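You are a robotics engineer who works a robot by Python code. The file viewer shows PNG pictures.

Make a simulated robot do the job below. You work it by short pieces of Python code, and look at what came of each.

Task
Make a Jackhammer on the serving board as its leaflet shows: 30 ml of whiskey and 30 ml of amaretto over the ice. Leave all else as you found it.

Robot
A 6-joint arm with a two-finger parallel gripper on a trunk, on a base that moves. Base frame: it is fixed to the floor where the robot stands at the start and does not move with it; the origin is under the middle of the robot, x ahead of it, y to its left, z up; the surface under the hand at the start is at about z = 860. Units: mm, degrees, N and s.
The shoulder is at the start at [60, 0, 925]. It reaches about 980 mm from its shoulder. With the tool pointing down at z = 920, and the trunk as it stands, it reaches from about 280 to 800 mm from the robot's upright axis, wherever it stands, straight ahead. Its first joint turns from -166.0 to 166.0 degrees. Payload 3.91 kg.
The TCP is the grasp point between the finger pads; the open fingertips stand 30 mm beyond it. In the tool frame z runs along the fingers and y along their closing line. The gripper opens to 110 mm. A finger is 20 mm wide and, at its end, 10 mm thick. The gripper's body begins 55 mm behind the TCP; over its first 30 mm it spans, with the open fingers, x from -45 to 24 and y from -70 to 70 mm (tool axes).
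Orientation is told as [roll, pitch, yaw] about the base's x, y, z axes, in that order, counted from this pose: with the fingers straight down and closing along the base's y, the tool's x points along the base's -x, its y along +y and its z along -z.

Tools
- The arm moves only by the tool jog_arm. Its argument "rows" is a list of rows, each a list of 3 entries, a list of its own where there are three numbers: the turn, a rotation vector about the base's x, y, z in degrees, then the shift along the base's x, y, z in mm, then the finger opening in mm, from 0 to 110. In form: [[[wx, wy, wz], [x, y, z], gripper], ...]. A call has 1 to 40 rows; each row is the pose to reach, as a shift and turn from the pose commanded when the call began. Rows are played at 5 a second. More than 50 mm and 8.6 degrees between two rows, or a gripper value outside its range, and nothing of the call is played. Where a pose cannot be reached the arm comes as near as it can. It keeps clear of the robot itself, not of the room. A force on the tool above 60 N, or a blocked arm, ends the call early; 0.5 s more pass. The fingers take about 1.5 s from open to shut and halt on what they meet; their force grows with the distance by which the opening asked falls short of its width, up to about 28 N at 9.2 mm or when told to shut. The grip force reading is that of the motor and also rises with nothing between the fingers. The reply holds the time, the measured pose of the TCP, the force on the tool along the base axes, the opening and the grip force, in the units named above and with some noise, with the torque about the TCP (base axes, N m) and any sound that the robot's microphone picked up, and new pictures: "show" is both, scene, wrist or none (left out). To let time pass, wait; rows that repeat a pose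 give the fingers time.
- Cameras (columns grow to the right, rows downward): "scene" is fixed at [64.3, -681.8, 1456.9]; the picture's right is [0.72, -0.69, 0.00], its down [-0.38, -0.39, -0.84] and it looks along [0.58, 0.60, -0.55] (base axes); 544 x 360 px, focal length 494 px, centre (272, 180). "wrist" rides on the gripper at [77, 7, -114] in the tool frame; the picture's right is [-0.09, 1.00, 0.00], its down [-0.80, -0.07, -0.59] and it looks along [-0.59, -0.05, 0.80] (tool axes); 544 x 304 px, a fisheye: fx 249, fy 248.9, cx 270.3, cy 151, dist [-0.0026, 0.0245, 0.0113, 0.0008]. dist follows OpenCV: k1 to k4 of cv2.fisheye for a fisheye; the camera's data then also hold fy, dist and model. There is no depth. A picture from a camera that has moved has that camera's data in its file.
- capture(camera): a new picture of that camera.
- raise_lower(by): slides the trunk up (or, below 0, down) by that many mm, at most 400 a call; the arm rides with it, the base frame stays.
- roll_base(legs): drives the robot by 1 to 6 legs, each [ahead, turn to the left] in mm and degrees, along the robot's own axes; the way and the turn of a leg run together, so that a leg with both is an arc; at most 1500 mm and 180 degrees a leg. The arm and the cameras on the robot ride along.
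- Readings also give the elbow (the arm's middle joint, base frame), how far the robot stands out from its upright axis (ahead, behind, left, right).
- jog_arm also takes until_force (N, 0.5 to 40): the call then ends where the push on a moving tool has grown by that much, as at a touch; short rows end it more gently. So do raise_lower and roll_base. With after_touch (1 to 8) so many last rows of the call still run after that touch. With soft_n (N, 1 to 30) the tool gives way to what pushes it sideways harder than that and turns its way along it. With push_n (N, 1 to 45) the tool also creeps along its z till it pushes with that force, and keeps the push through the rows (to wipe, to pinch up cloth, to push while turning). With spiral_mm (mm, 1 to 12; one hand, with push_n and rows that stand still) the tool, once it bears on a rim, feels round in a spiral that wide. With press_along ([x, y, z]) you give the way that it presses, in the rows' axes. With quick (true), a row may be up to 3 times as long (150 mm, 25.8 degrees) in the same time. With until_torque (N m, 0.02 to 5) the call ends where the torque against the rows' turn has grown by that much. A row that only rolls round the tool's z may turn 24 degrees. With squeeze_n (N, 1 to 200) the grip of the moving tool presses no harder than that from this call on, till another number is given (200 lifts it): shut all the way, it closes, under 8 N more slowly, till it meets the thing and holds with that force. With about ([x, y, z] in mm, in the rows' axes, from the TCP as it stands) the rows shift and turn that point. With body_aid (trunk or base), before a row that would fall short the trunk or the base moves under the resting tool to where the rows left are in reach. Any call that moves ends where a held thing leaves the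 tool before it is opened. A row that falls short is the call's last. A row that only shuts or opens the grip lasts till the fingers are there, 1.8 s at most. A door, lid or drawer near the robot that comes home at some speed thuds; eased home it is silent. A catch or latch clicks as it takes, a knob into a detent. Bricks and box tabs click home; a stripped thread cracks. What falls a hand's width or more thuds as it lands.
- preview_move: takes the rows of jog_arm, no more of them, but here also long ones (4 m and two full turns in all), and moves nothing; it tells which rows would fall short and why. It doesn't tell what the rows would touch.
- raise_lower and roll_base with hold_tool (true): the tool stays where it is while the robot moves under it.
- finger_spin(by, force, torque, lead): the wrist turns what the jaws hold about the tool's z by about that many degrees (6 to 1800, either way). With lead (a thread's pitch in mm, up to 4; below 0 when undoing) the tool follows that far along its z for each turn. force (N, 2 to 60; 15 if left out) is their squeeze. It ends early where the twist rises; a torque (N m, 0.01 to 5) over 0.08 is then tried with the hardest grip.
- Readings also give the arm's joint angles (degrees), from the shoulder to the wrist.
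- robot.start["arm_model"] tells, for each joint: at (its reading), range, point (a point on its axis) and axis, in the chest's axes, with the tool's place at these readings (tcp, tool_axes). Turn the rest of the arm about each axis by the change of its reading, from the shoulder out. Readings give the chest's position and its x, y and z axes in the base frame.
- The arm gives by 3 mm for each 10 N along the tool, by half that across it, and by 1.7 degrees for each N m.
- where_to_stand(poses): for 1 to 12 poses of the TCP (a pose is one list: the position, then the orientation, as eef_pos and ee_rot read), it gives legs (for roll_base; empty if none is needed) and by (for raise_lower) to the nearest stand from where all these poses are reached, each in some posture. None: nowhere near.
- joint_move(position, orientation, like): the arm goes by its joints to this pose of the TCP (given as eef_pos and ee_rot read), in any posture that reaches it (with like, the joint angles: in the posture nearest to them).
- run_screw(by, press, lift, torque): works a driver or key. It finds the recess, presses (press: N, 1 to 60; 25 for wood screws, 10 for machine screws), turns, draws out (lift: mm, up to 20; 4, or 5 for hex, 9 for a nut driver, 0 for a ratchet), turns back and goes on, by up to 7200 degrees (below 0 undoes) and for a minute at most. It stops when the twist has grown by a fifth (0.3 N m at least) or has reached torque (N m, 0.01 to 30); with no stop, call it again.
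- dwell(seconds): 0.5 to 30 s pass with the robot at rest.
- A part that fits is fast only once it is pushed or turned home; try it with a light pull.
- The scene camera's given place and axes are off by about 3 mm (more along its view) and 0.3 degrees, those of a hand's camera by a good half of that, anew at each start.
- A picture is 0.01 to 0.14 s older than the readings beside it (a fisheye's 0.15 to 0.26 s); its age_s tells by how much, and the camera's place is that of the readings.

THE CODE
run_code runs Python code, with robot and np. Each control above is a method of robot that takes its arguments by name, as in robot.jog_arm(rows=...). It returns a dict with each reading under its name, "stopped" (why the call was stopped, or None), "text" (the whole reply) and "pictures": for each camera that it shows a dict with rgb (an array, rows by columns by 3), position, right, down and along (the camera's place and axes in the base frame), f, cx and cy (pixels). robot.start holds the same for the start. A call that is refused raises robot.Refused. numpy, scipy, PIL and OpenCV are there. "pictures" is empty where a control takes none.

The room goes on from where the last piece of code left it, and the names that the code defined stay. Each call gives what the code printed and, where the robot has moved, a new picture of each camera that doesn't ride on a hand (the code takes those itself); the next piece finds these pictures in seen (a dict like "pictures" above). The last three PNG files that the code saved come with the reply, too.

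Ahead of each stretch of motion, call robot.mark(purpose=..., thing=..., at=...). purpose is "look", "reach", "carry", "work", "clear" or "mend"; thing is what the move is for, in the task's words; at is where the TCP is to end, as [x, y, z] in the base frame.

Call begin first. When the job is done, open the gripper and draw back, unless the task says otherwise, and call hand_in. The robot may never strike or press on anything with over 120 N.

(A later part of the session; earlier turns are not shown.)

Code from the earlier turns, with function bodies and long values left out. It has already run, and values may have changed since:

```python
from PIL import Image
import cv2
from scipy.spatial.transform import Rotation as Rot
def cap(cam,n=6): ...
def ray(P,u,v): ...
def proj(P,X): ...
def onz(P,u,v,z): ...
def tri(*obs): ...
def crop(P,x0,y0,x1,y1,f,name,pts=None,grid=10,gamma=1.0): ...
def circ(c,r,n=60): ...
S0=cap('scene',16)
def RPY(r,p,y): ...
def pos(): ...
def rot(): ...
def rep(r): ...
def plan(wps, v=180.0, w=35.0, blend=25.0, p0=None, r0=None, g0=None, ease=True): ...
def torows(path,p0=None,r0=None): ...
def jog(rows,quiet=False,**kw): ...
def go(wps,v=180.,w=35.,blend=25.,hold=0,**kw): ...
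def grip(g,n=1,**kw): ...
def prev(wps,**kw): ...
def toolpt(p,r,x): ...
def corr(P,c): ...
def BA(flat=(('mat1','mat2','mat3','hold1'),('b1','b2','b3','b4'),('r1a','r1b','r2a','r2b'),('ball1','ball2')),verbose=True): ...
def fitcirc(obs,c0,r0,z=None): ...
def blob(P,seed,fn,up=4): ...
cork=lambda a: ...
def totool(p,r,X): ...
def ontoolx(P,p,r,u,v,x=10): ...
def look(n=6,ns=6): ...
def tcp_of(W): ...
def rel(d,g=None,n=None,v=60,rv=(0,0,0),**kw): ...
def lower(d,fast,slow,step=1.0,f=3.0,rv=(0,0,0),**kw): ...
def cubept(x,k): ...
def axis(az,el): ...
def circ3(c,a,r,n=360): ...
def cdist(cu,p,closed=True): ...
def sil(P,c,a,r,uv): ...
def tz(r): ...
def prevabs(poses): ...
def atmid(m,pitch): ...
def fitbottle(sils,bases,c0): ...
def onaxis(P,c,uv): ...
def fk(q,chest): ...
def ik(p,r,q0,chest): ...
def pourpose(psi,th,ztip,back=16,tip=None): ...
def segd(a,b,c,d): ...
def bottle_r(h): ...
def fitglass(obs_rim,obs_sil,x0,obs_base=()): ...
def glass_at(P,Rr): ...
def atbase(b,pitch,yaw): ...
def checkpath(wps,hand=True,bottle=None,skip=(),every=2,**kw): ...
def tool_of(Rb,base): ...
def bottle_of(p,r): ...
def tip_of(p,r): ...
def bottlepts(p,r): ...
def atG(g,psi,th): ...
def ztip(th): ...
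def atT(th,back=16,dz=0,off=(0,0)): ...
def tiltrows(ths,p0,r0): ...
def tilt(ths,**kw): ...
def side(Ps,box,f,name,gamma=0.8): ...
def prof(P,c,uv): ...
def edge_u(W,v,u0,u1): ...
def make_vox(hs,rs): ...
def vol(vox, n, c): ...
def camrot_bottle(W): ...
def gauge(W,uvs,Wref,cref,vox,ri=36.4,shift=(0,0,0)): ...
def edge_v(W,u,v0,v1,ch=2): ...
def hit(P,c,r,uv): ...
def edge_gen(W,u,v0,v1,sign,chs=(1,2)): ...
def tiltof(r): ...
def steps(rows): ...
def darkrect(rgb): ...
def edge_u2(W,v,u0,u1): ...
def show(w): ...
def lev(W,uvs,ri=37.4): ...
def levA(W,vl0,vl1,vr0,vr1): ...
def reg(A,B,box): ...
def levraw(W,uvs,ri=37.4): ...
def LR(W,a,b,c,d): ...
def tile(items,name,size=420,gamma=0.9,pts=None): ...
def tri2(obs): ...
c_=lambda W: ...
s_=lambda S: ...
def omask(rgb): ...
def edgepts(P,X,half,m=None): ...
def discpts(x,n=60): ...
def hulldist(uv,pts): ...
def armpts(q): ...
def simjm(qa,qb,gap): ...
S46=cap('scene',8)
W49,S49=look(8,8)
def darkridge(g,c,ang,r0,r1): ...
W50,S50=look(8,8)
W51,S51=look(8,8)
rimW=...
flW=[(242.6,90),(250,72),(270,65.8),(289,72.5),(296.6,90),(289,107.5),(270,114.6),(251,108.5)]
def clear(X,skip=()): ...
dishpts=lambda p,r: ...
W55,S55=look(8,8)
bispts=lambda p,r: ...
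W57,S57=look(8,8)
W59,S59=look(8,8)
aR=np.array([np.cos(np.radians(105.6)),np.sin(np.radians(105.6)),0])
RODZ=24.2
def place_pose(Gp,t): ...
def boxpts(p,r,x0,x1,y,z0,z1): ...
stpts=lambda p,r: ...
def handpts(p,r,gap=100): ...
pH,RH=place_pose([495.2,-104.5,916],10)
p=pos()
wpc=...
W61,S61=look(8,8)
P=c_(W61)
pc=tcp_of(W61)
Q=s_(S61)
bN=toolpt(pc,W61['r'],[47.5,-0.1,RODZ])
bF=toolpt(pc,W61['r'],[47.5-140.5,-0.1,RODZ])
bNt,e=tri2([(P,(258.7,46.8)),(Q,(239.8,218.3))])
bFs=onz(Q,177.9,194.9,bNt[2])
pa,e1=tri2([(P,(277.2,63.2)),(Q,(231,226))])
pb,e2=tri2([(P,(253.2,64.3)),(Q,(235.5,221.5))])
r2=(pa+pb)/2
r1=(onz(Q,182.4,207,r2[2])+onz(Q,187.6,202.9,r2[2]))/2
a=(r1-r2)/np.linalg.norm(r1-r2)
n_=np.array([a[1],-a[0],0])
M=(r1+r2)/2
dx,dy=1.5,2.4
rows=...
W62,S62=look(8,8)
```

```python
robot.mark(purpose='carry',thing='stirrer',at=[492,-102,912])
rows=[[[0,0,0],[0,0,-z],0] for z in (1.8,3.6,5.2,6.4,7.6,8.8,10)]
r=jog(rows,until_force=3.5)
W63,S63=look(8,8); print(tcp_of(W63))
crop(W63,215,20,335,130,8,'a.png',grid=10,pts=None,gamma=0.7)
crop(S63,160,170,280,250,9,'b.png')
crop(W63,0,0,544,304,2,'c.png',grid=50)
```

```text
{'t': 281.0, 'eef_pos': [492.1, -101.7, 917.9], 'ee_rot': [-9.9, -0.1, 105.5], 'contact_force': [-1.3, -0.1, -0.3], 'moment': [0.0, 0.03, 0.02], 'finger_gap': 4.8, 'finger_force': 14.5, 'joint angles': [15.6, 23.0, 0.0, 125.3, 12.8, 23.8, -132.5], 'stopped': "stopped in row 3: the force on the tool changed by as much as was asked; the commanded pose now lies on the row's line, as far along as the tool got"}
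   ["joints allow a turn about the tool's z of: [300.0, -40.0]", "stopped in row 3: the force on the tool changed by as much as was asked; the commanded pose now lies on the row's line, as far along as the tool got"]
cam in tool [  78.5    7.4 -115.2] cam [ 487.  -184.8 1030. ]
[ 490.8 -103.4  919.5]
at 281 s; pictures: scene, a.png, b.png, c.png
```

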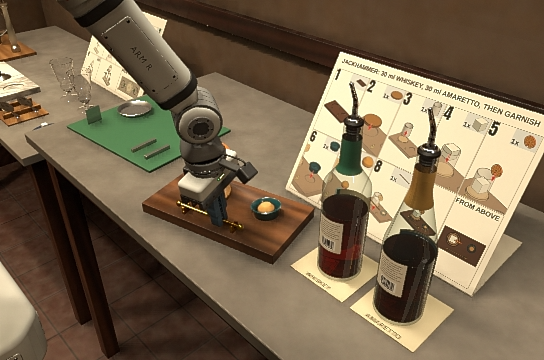

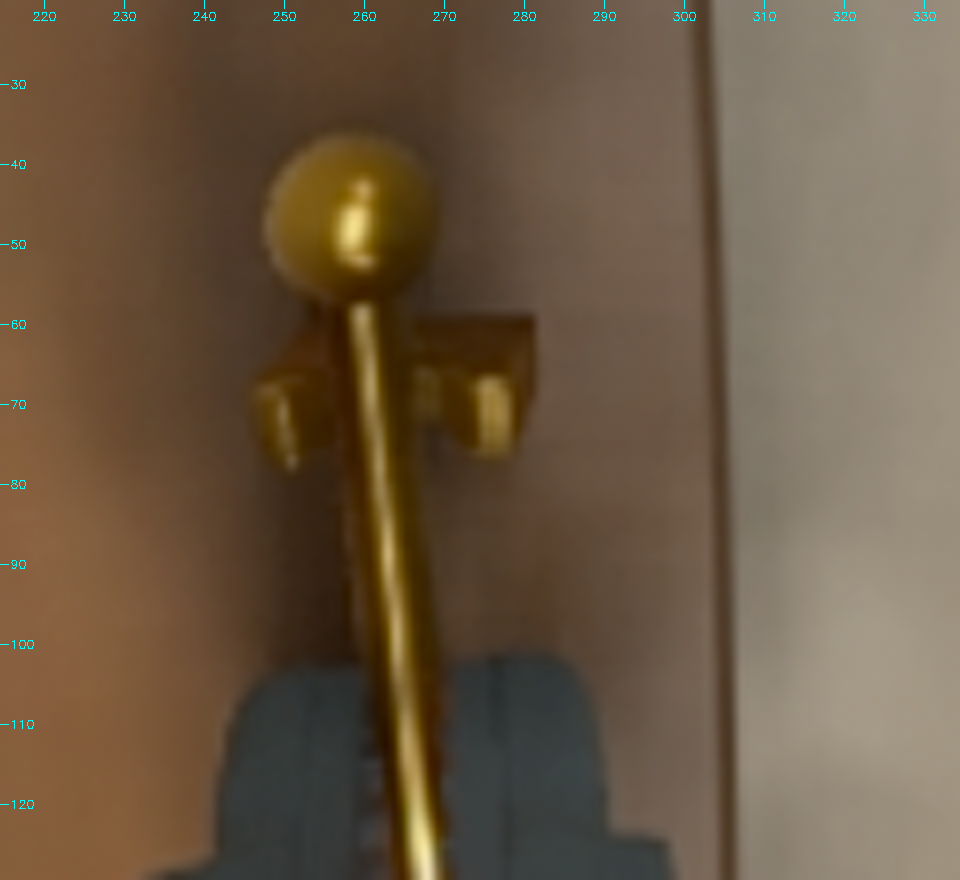

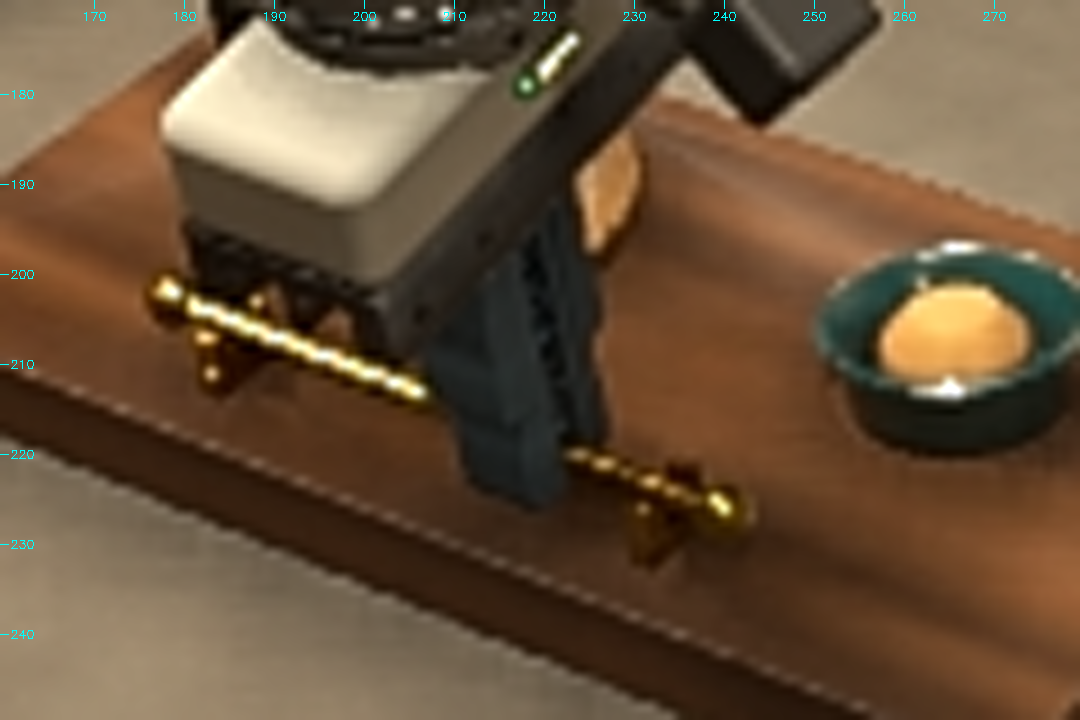

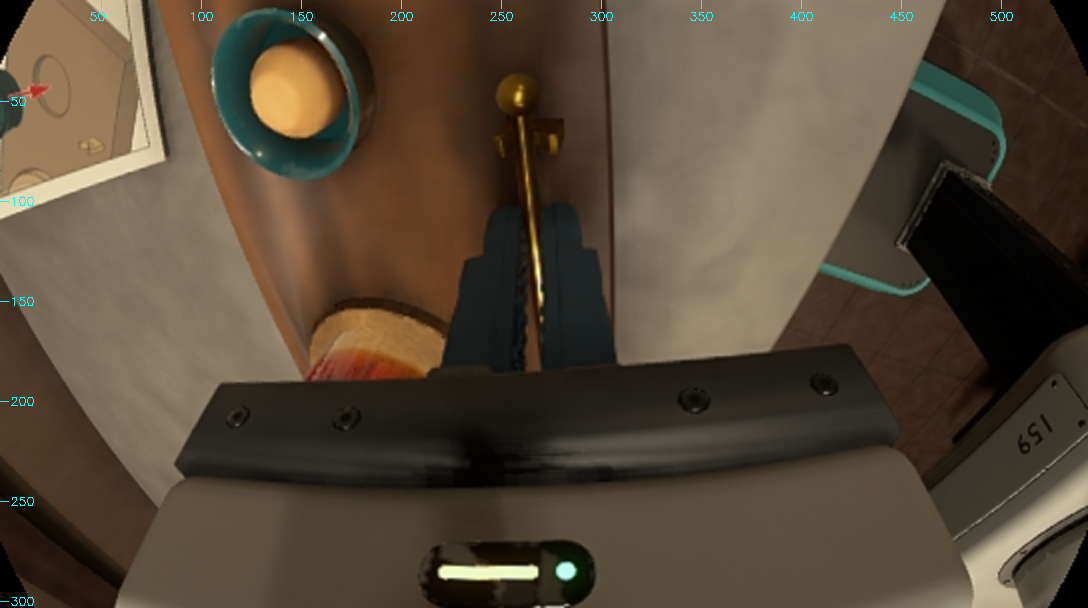

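```python
robot.mark(purpose='clear',thing='stirrer',at=[470,-108,1000])
r=jog([[[0,0,0],[0,0,0],14]])
W64,S64=look(8,8); print(tcp_of(W64))
crop(W64,215,20,335,190,6,'a.png',grid=10,pts=None,gamma=0.7)
crop(S64,160,170,280,250,9,'b.png')
```

```text
{'t': 281.7, 'eef_pos': [492.7, -102.1, 918.5], 'ee_rot': [-9.9, -0.1, 105.5], 'contact_force': [-0.3, -0.8, -0.4], 'moment': [0.03, 0.01, -0.01], 'finger_gap': 14.2, 'finger_force': 0.1, 'joint angles': [15.5, 23.0, 0.0, 125.2, 12.8, 23.8, -132.3], 'stopped': None}
   ['mean force: [-0.53, 0.3, -0.08]', "joints allow a turn about the tool's z of: [300.0, -40.0]"]
cam in tool [  78.     8.1 -114.1] cam [ 487.  -184.8 1029.4]
[ 490.8 -103.4  918.9]
at 282 s; pictures: scene, a.png, b.png
```

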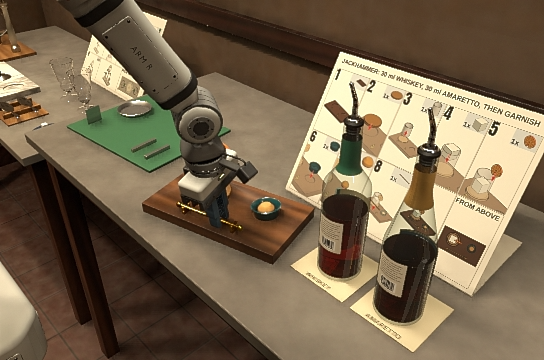

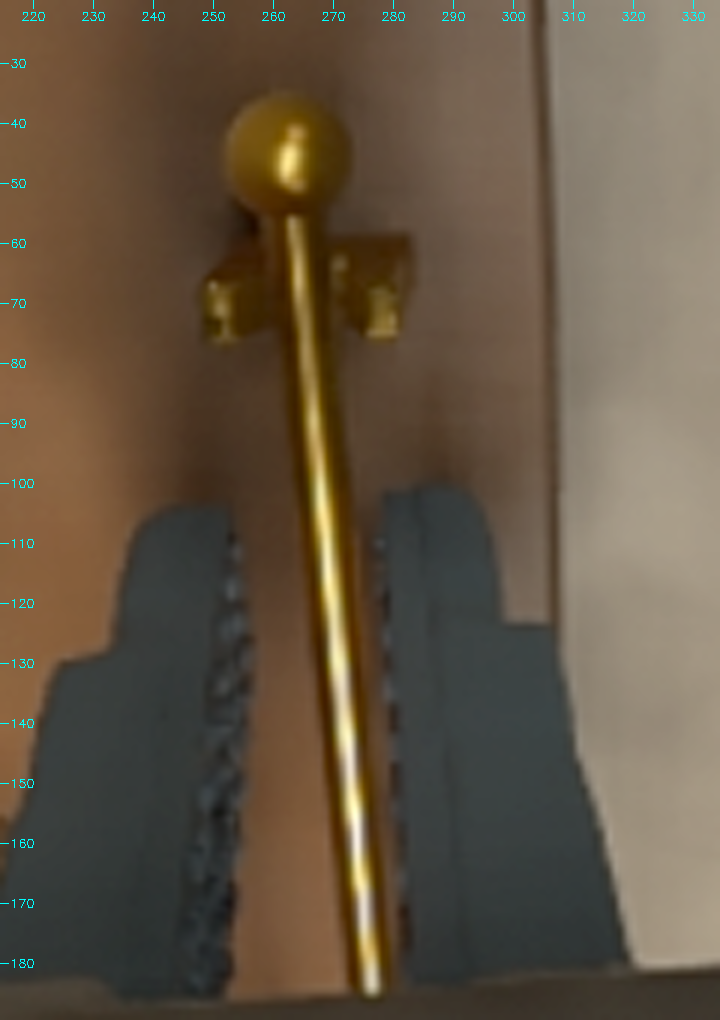

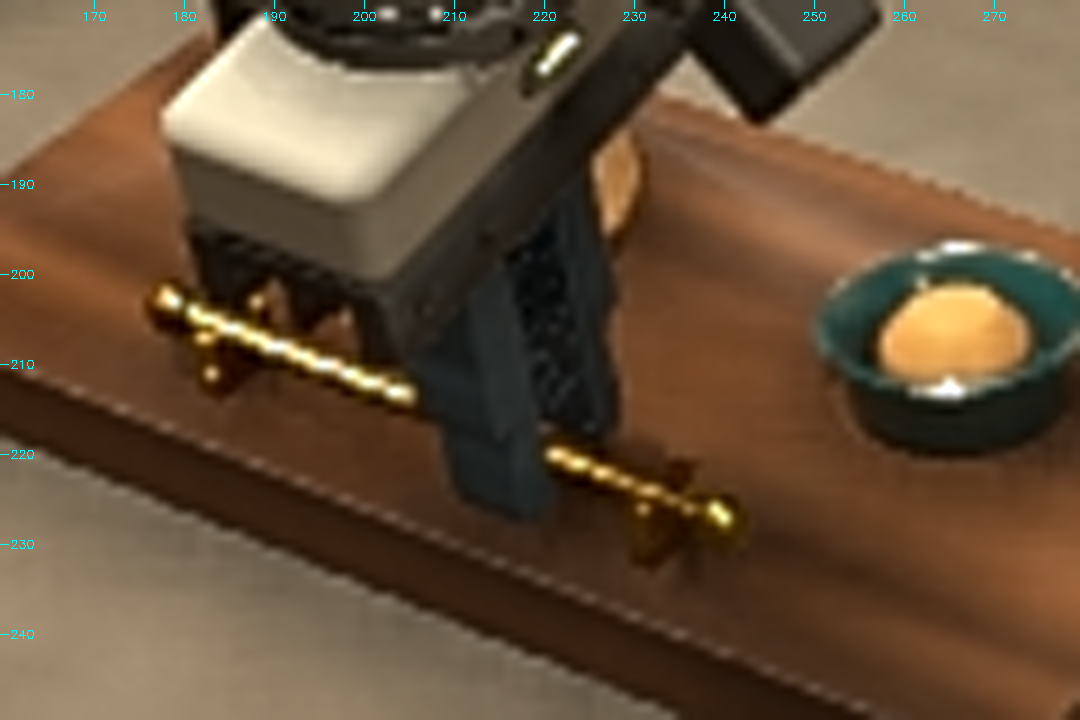

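```python
p=pos(); Rn=rot()
wpf=[(p-35*tz(Rn),Rn,14,70),(p-80*tz(Rn),Rn,40,140),([430,-125,1090],Rn,100)]
checkpath(wpf,v=170,w=35,blend=25)
robot.mark(purpose='clear',thing='stirrer',at=[430,-125,1090])
r=go(wpf,v=170,w=35,blend=25)
W65,S65=look(8,10)
crop(W65,0,0,544,304,2,'a.png',grid=0)
crop(S65,130,120,330,275,6,'b.png',grid=0)
a0=cv2.resize(S0['rgb'],None,fx=1.6,fy=1.6,interpolation=cv2.INTER_CUBIC); a1=cv2.resize(S65['rgb'],None,fx=1.6,fy=1.6,interpolation=cv2.INTER_CUBIC)
Image.fromarray(np.vstack([a0,a1])).save('c.png'); print(darkrect(S65['rgb']))
```

```text
10 rows; limit flag 0.0 {'w': 106, 'a': 217, 'glass': 22, 'z': 889, 'leaf': 168, 'wheel': 26} 
 qmin [  15.6   -0.3    0.   123.4    8.    24.2 -132.4] qmax [  21.7   22.7    0.   125.1   12.7   49.3 -129.6] step [1.5 4.1 0.  0.5 1.  4.2 0.9]
{'t': 284.2, 'eef_pos': [430.5, -125.8, 1089.4], 'ee_rot': [-10.0, 0.1, 105.4], 'contact_force': [-0.5, 0.4, -0.7], 'moment': [0.0, 0.0, 0.01], 'finger_gap': 100.1, 'finger_force': 0.1, 'joint angles': [21.6, -0.4, 0.0, 123.6, 7.9, 49.0, -131.8], 'stopped': None}
   ["joints allow a turn about the tool's z of: [300.0, -40.0]"]
cam in tool [  76.6    9.2 -113.5] cam [ 423.1 -207.1 1199.7]
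(np.float64(173.74), np.float64(180.52), 41)
at 284 s; pictures: scene, a.png, b.png, c.png
```

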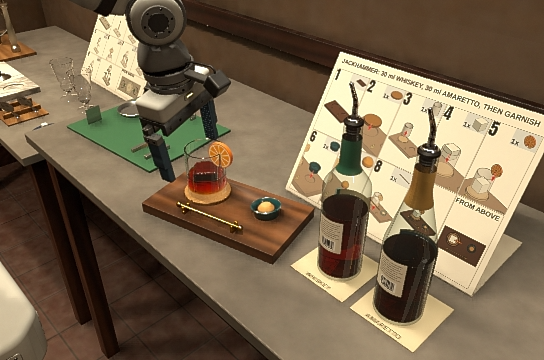

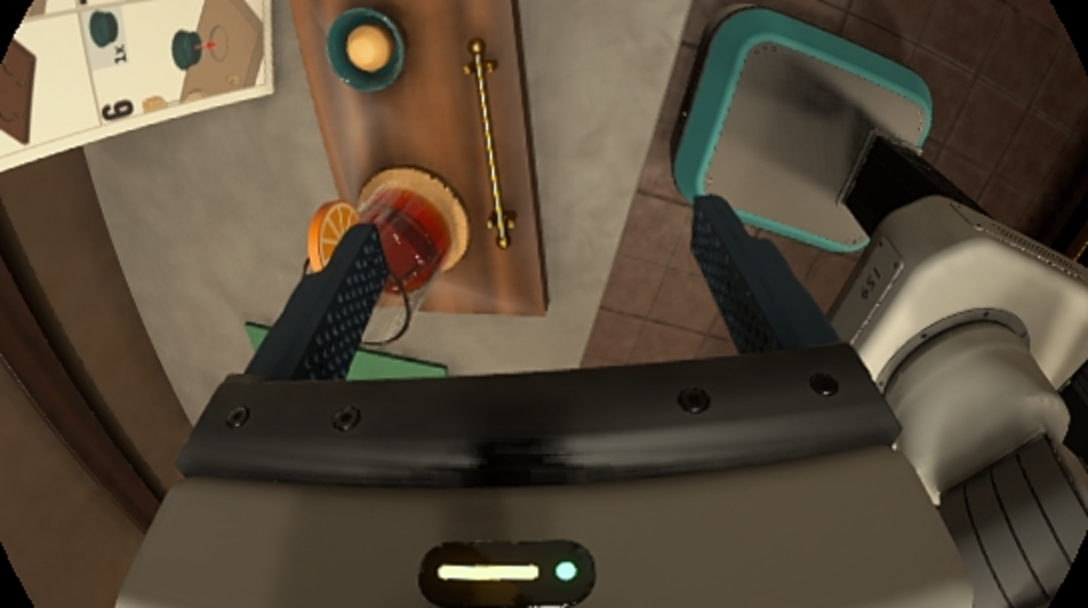

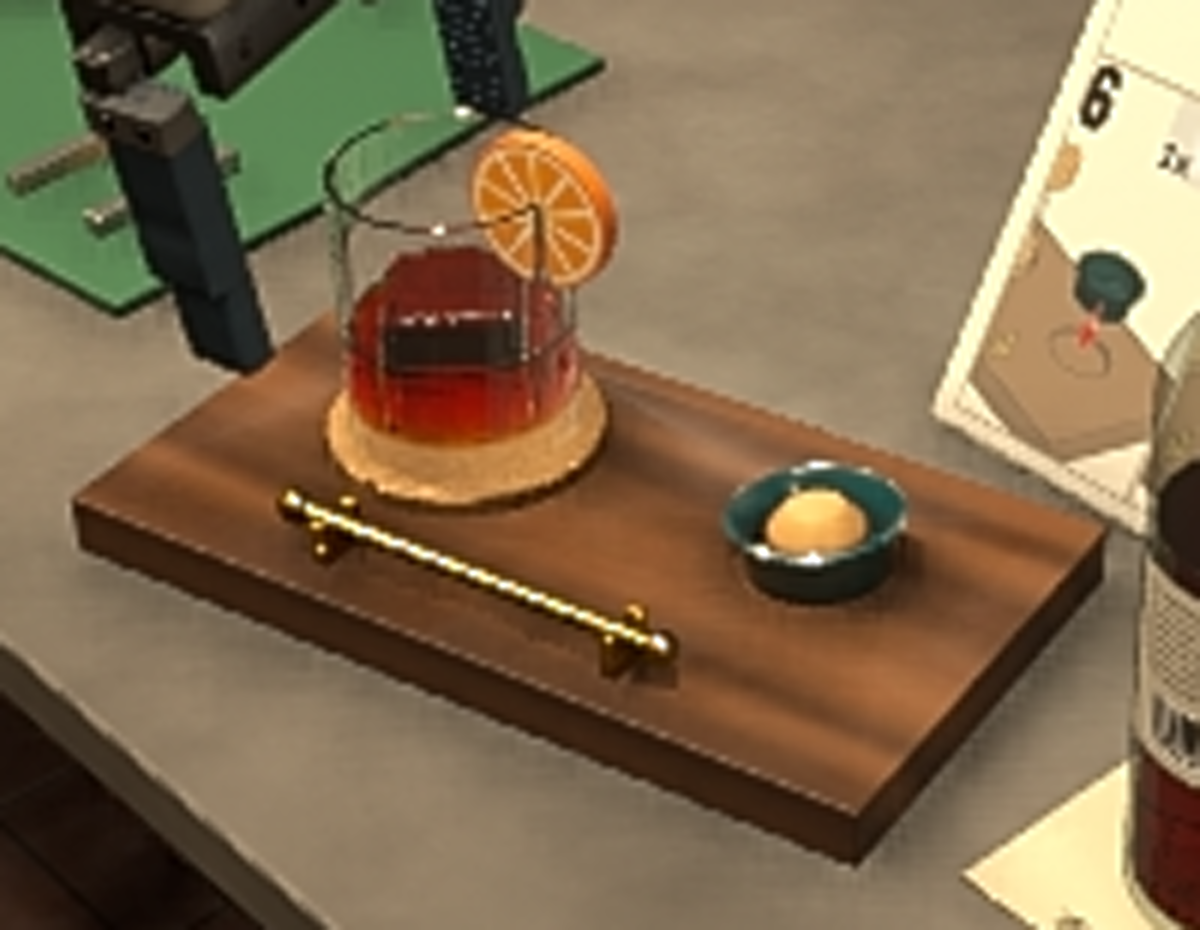

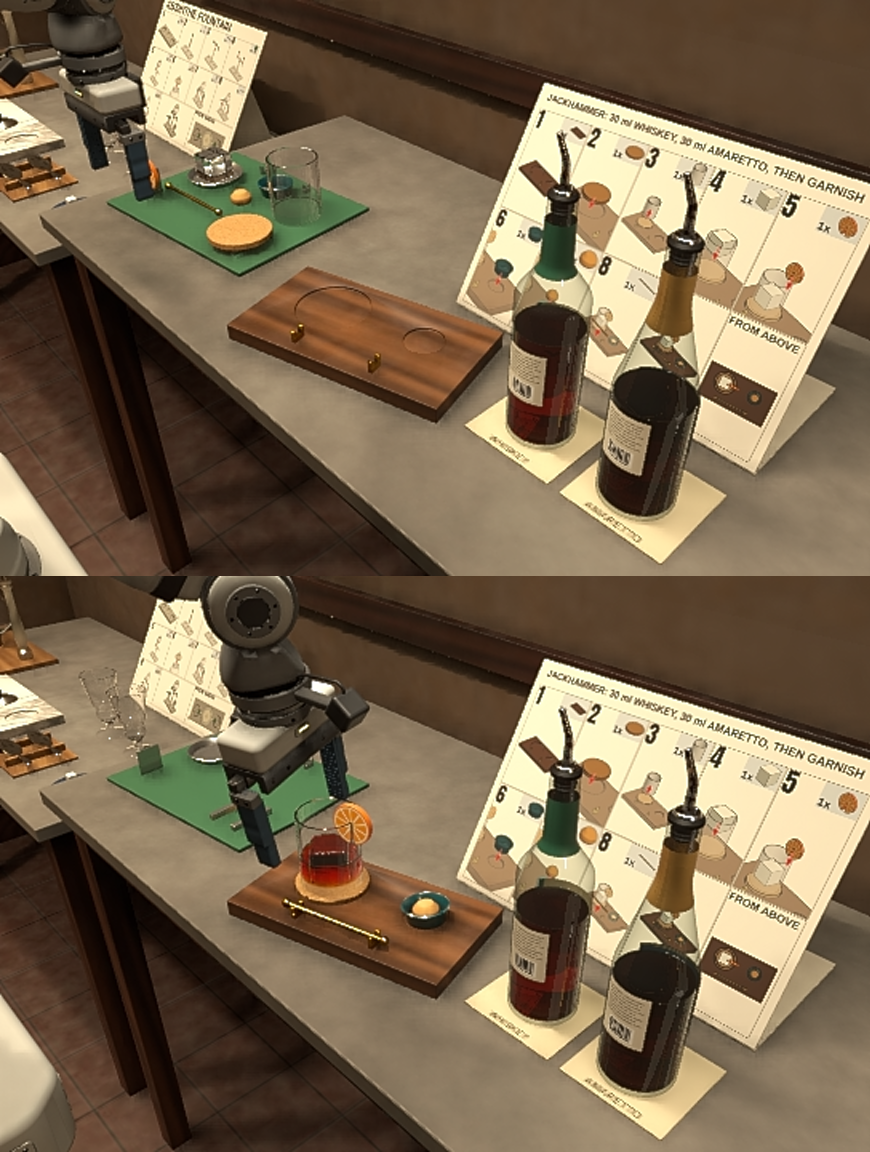

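```python
crop(W63,90,0,210,105,9,'a.png',grid=10,gamma=0.7)
crop(W65,140,0,290,180,6,'b.png',grid=10,gamma=0.85)
Q=s_(S65)
# compare the rim-to-floor offset of the dish seen from the same side while it stood flat on the mat and now
for nm,W,rim,fl,zr,zf in (('mat',W51,rimW,flW,887,867.5),):
    P=c_(W); a,_=fitcirc([(P,rim)],[691,340,zr],29,z=zr); b,_=fitcirc([(P,fl)],[691,340,zf],22,z=zf); print(nm,a,b,(a-b)[:2])
P=c_(W57); rim57=[(230.6,98),(232.5,86),(240,74.5),(252,66),(268,63.2),(285,66),(298,74),(306,85),(309,97)]; fl57=[(243,88),(245,78),(281,70),(291,75.5),(297.7,87),(296,97),(291,104),(246,98)]
a,_=fitcirc([(P,rim57)],[580,-136,900],29,z=900); b,_=fitcirc([(P,fl57)],[580,-136,880.5],22,z=880.5); print('board',a,b,(a-b)[:2])
print([darkrect(S['rgb']) for S in (S46,S49,S50,S51,S55,S59,S65)])
```

```text
mat [691.3 340.2  29.6] [690.5 342.   22.3] [ 0.8 -1.8]
board [ 578.4 -136.6   29.2] [ 578.2 -136.1   21.6] [ 0.2 -0.4]
[(np.float64(173.41), np.float64(181.76), 41), (np.float64(173.61), np.float64(181.64), 41), (np.float64(173.57), np.float64(180.85), 41), (np.float64(173.68), np.float64(180.58), 41), (np.float64(173.72), np.float64(180.53), 41), (np.float64(173.72), np.float64(180.54), 41), (np.float64(173.74), np.float64(180.52), 41)]
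at 284 s; pictures: a.png, b.png
```

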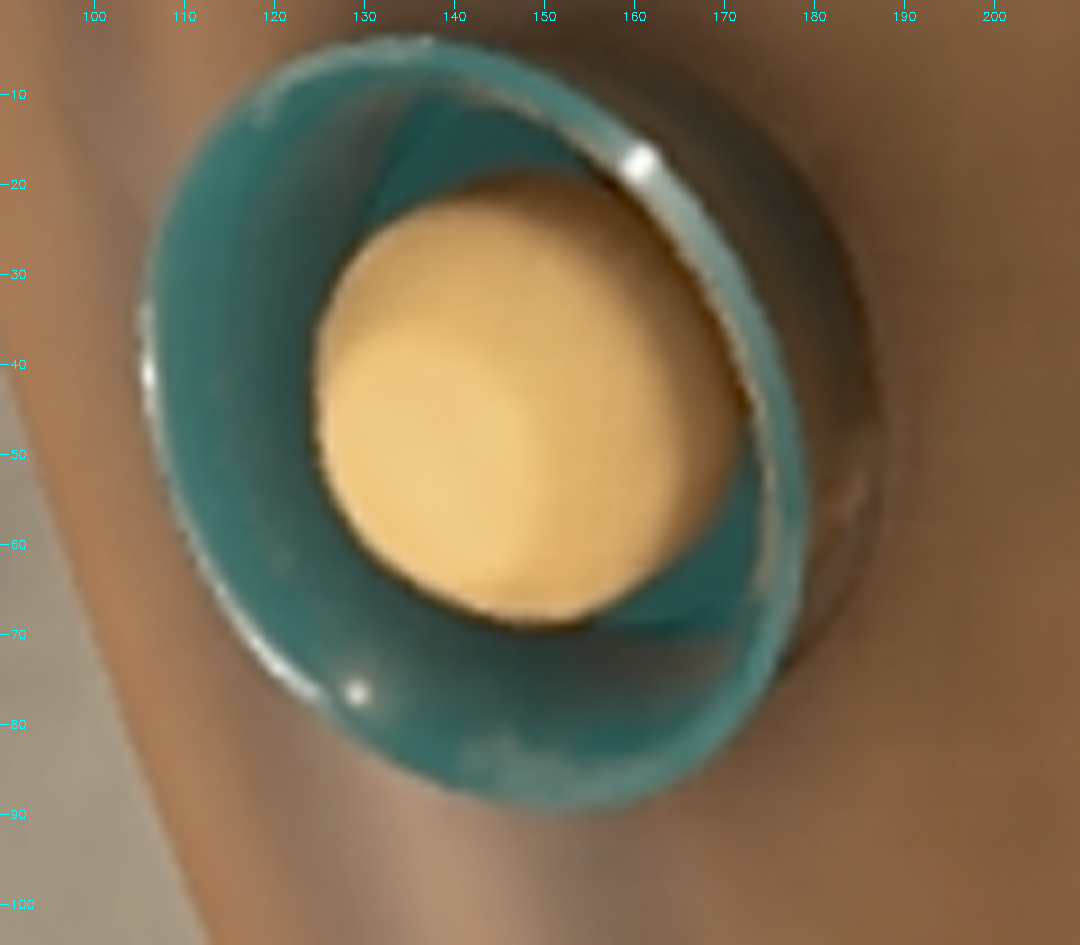

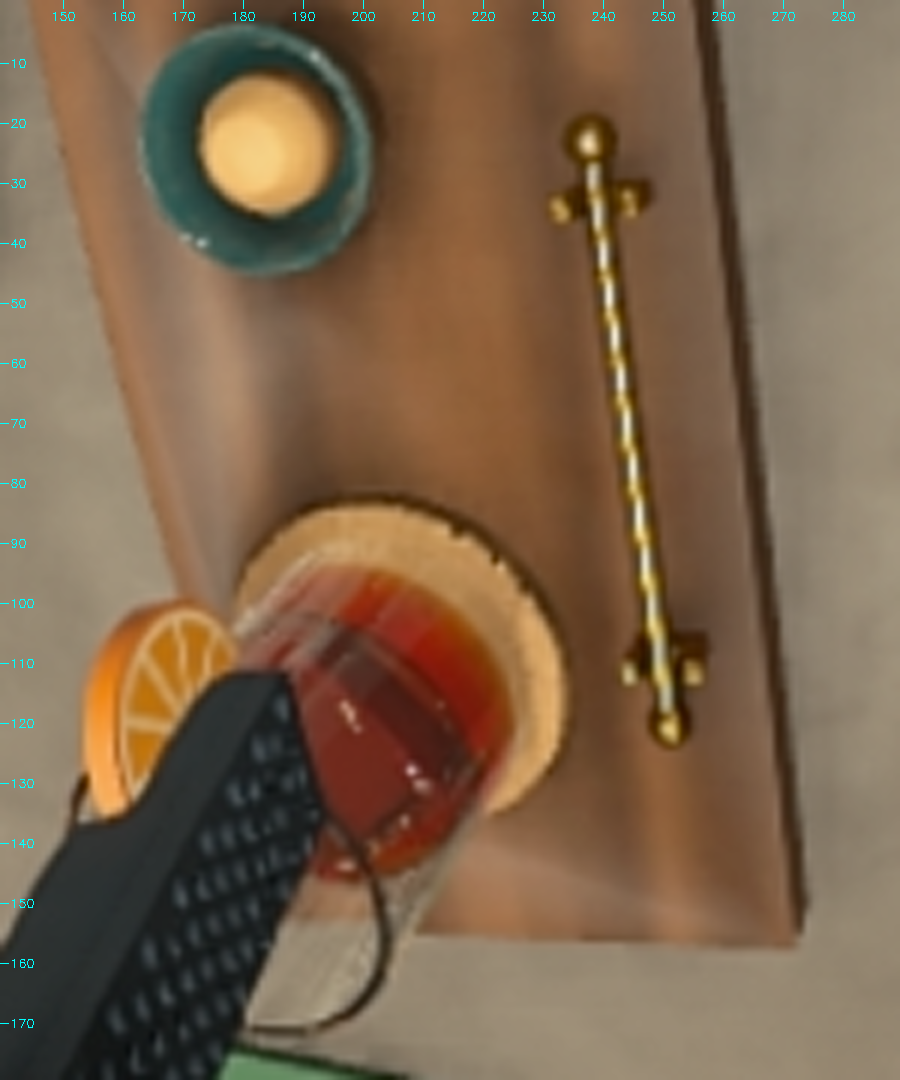

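Request:
hand_in()

```text
Handed in.
```

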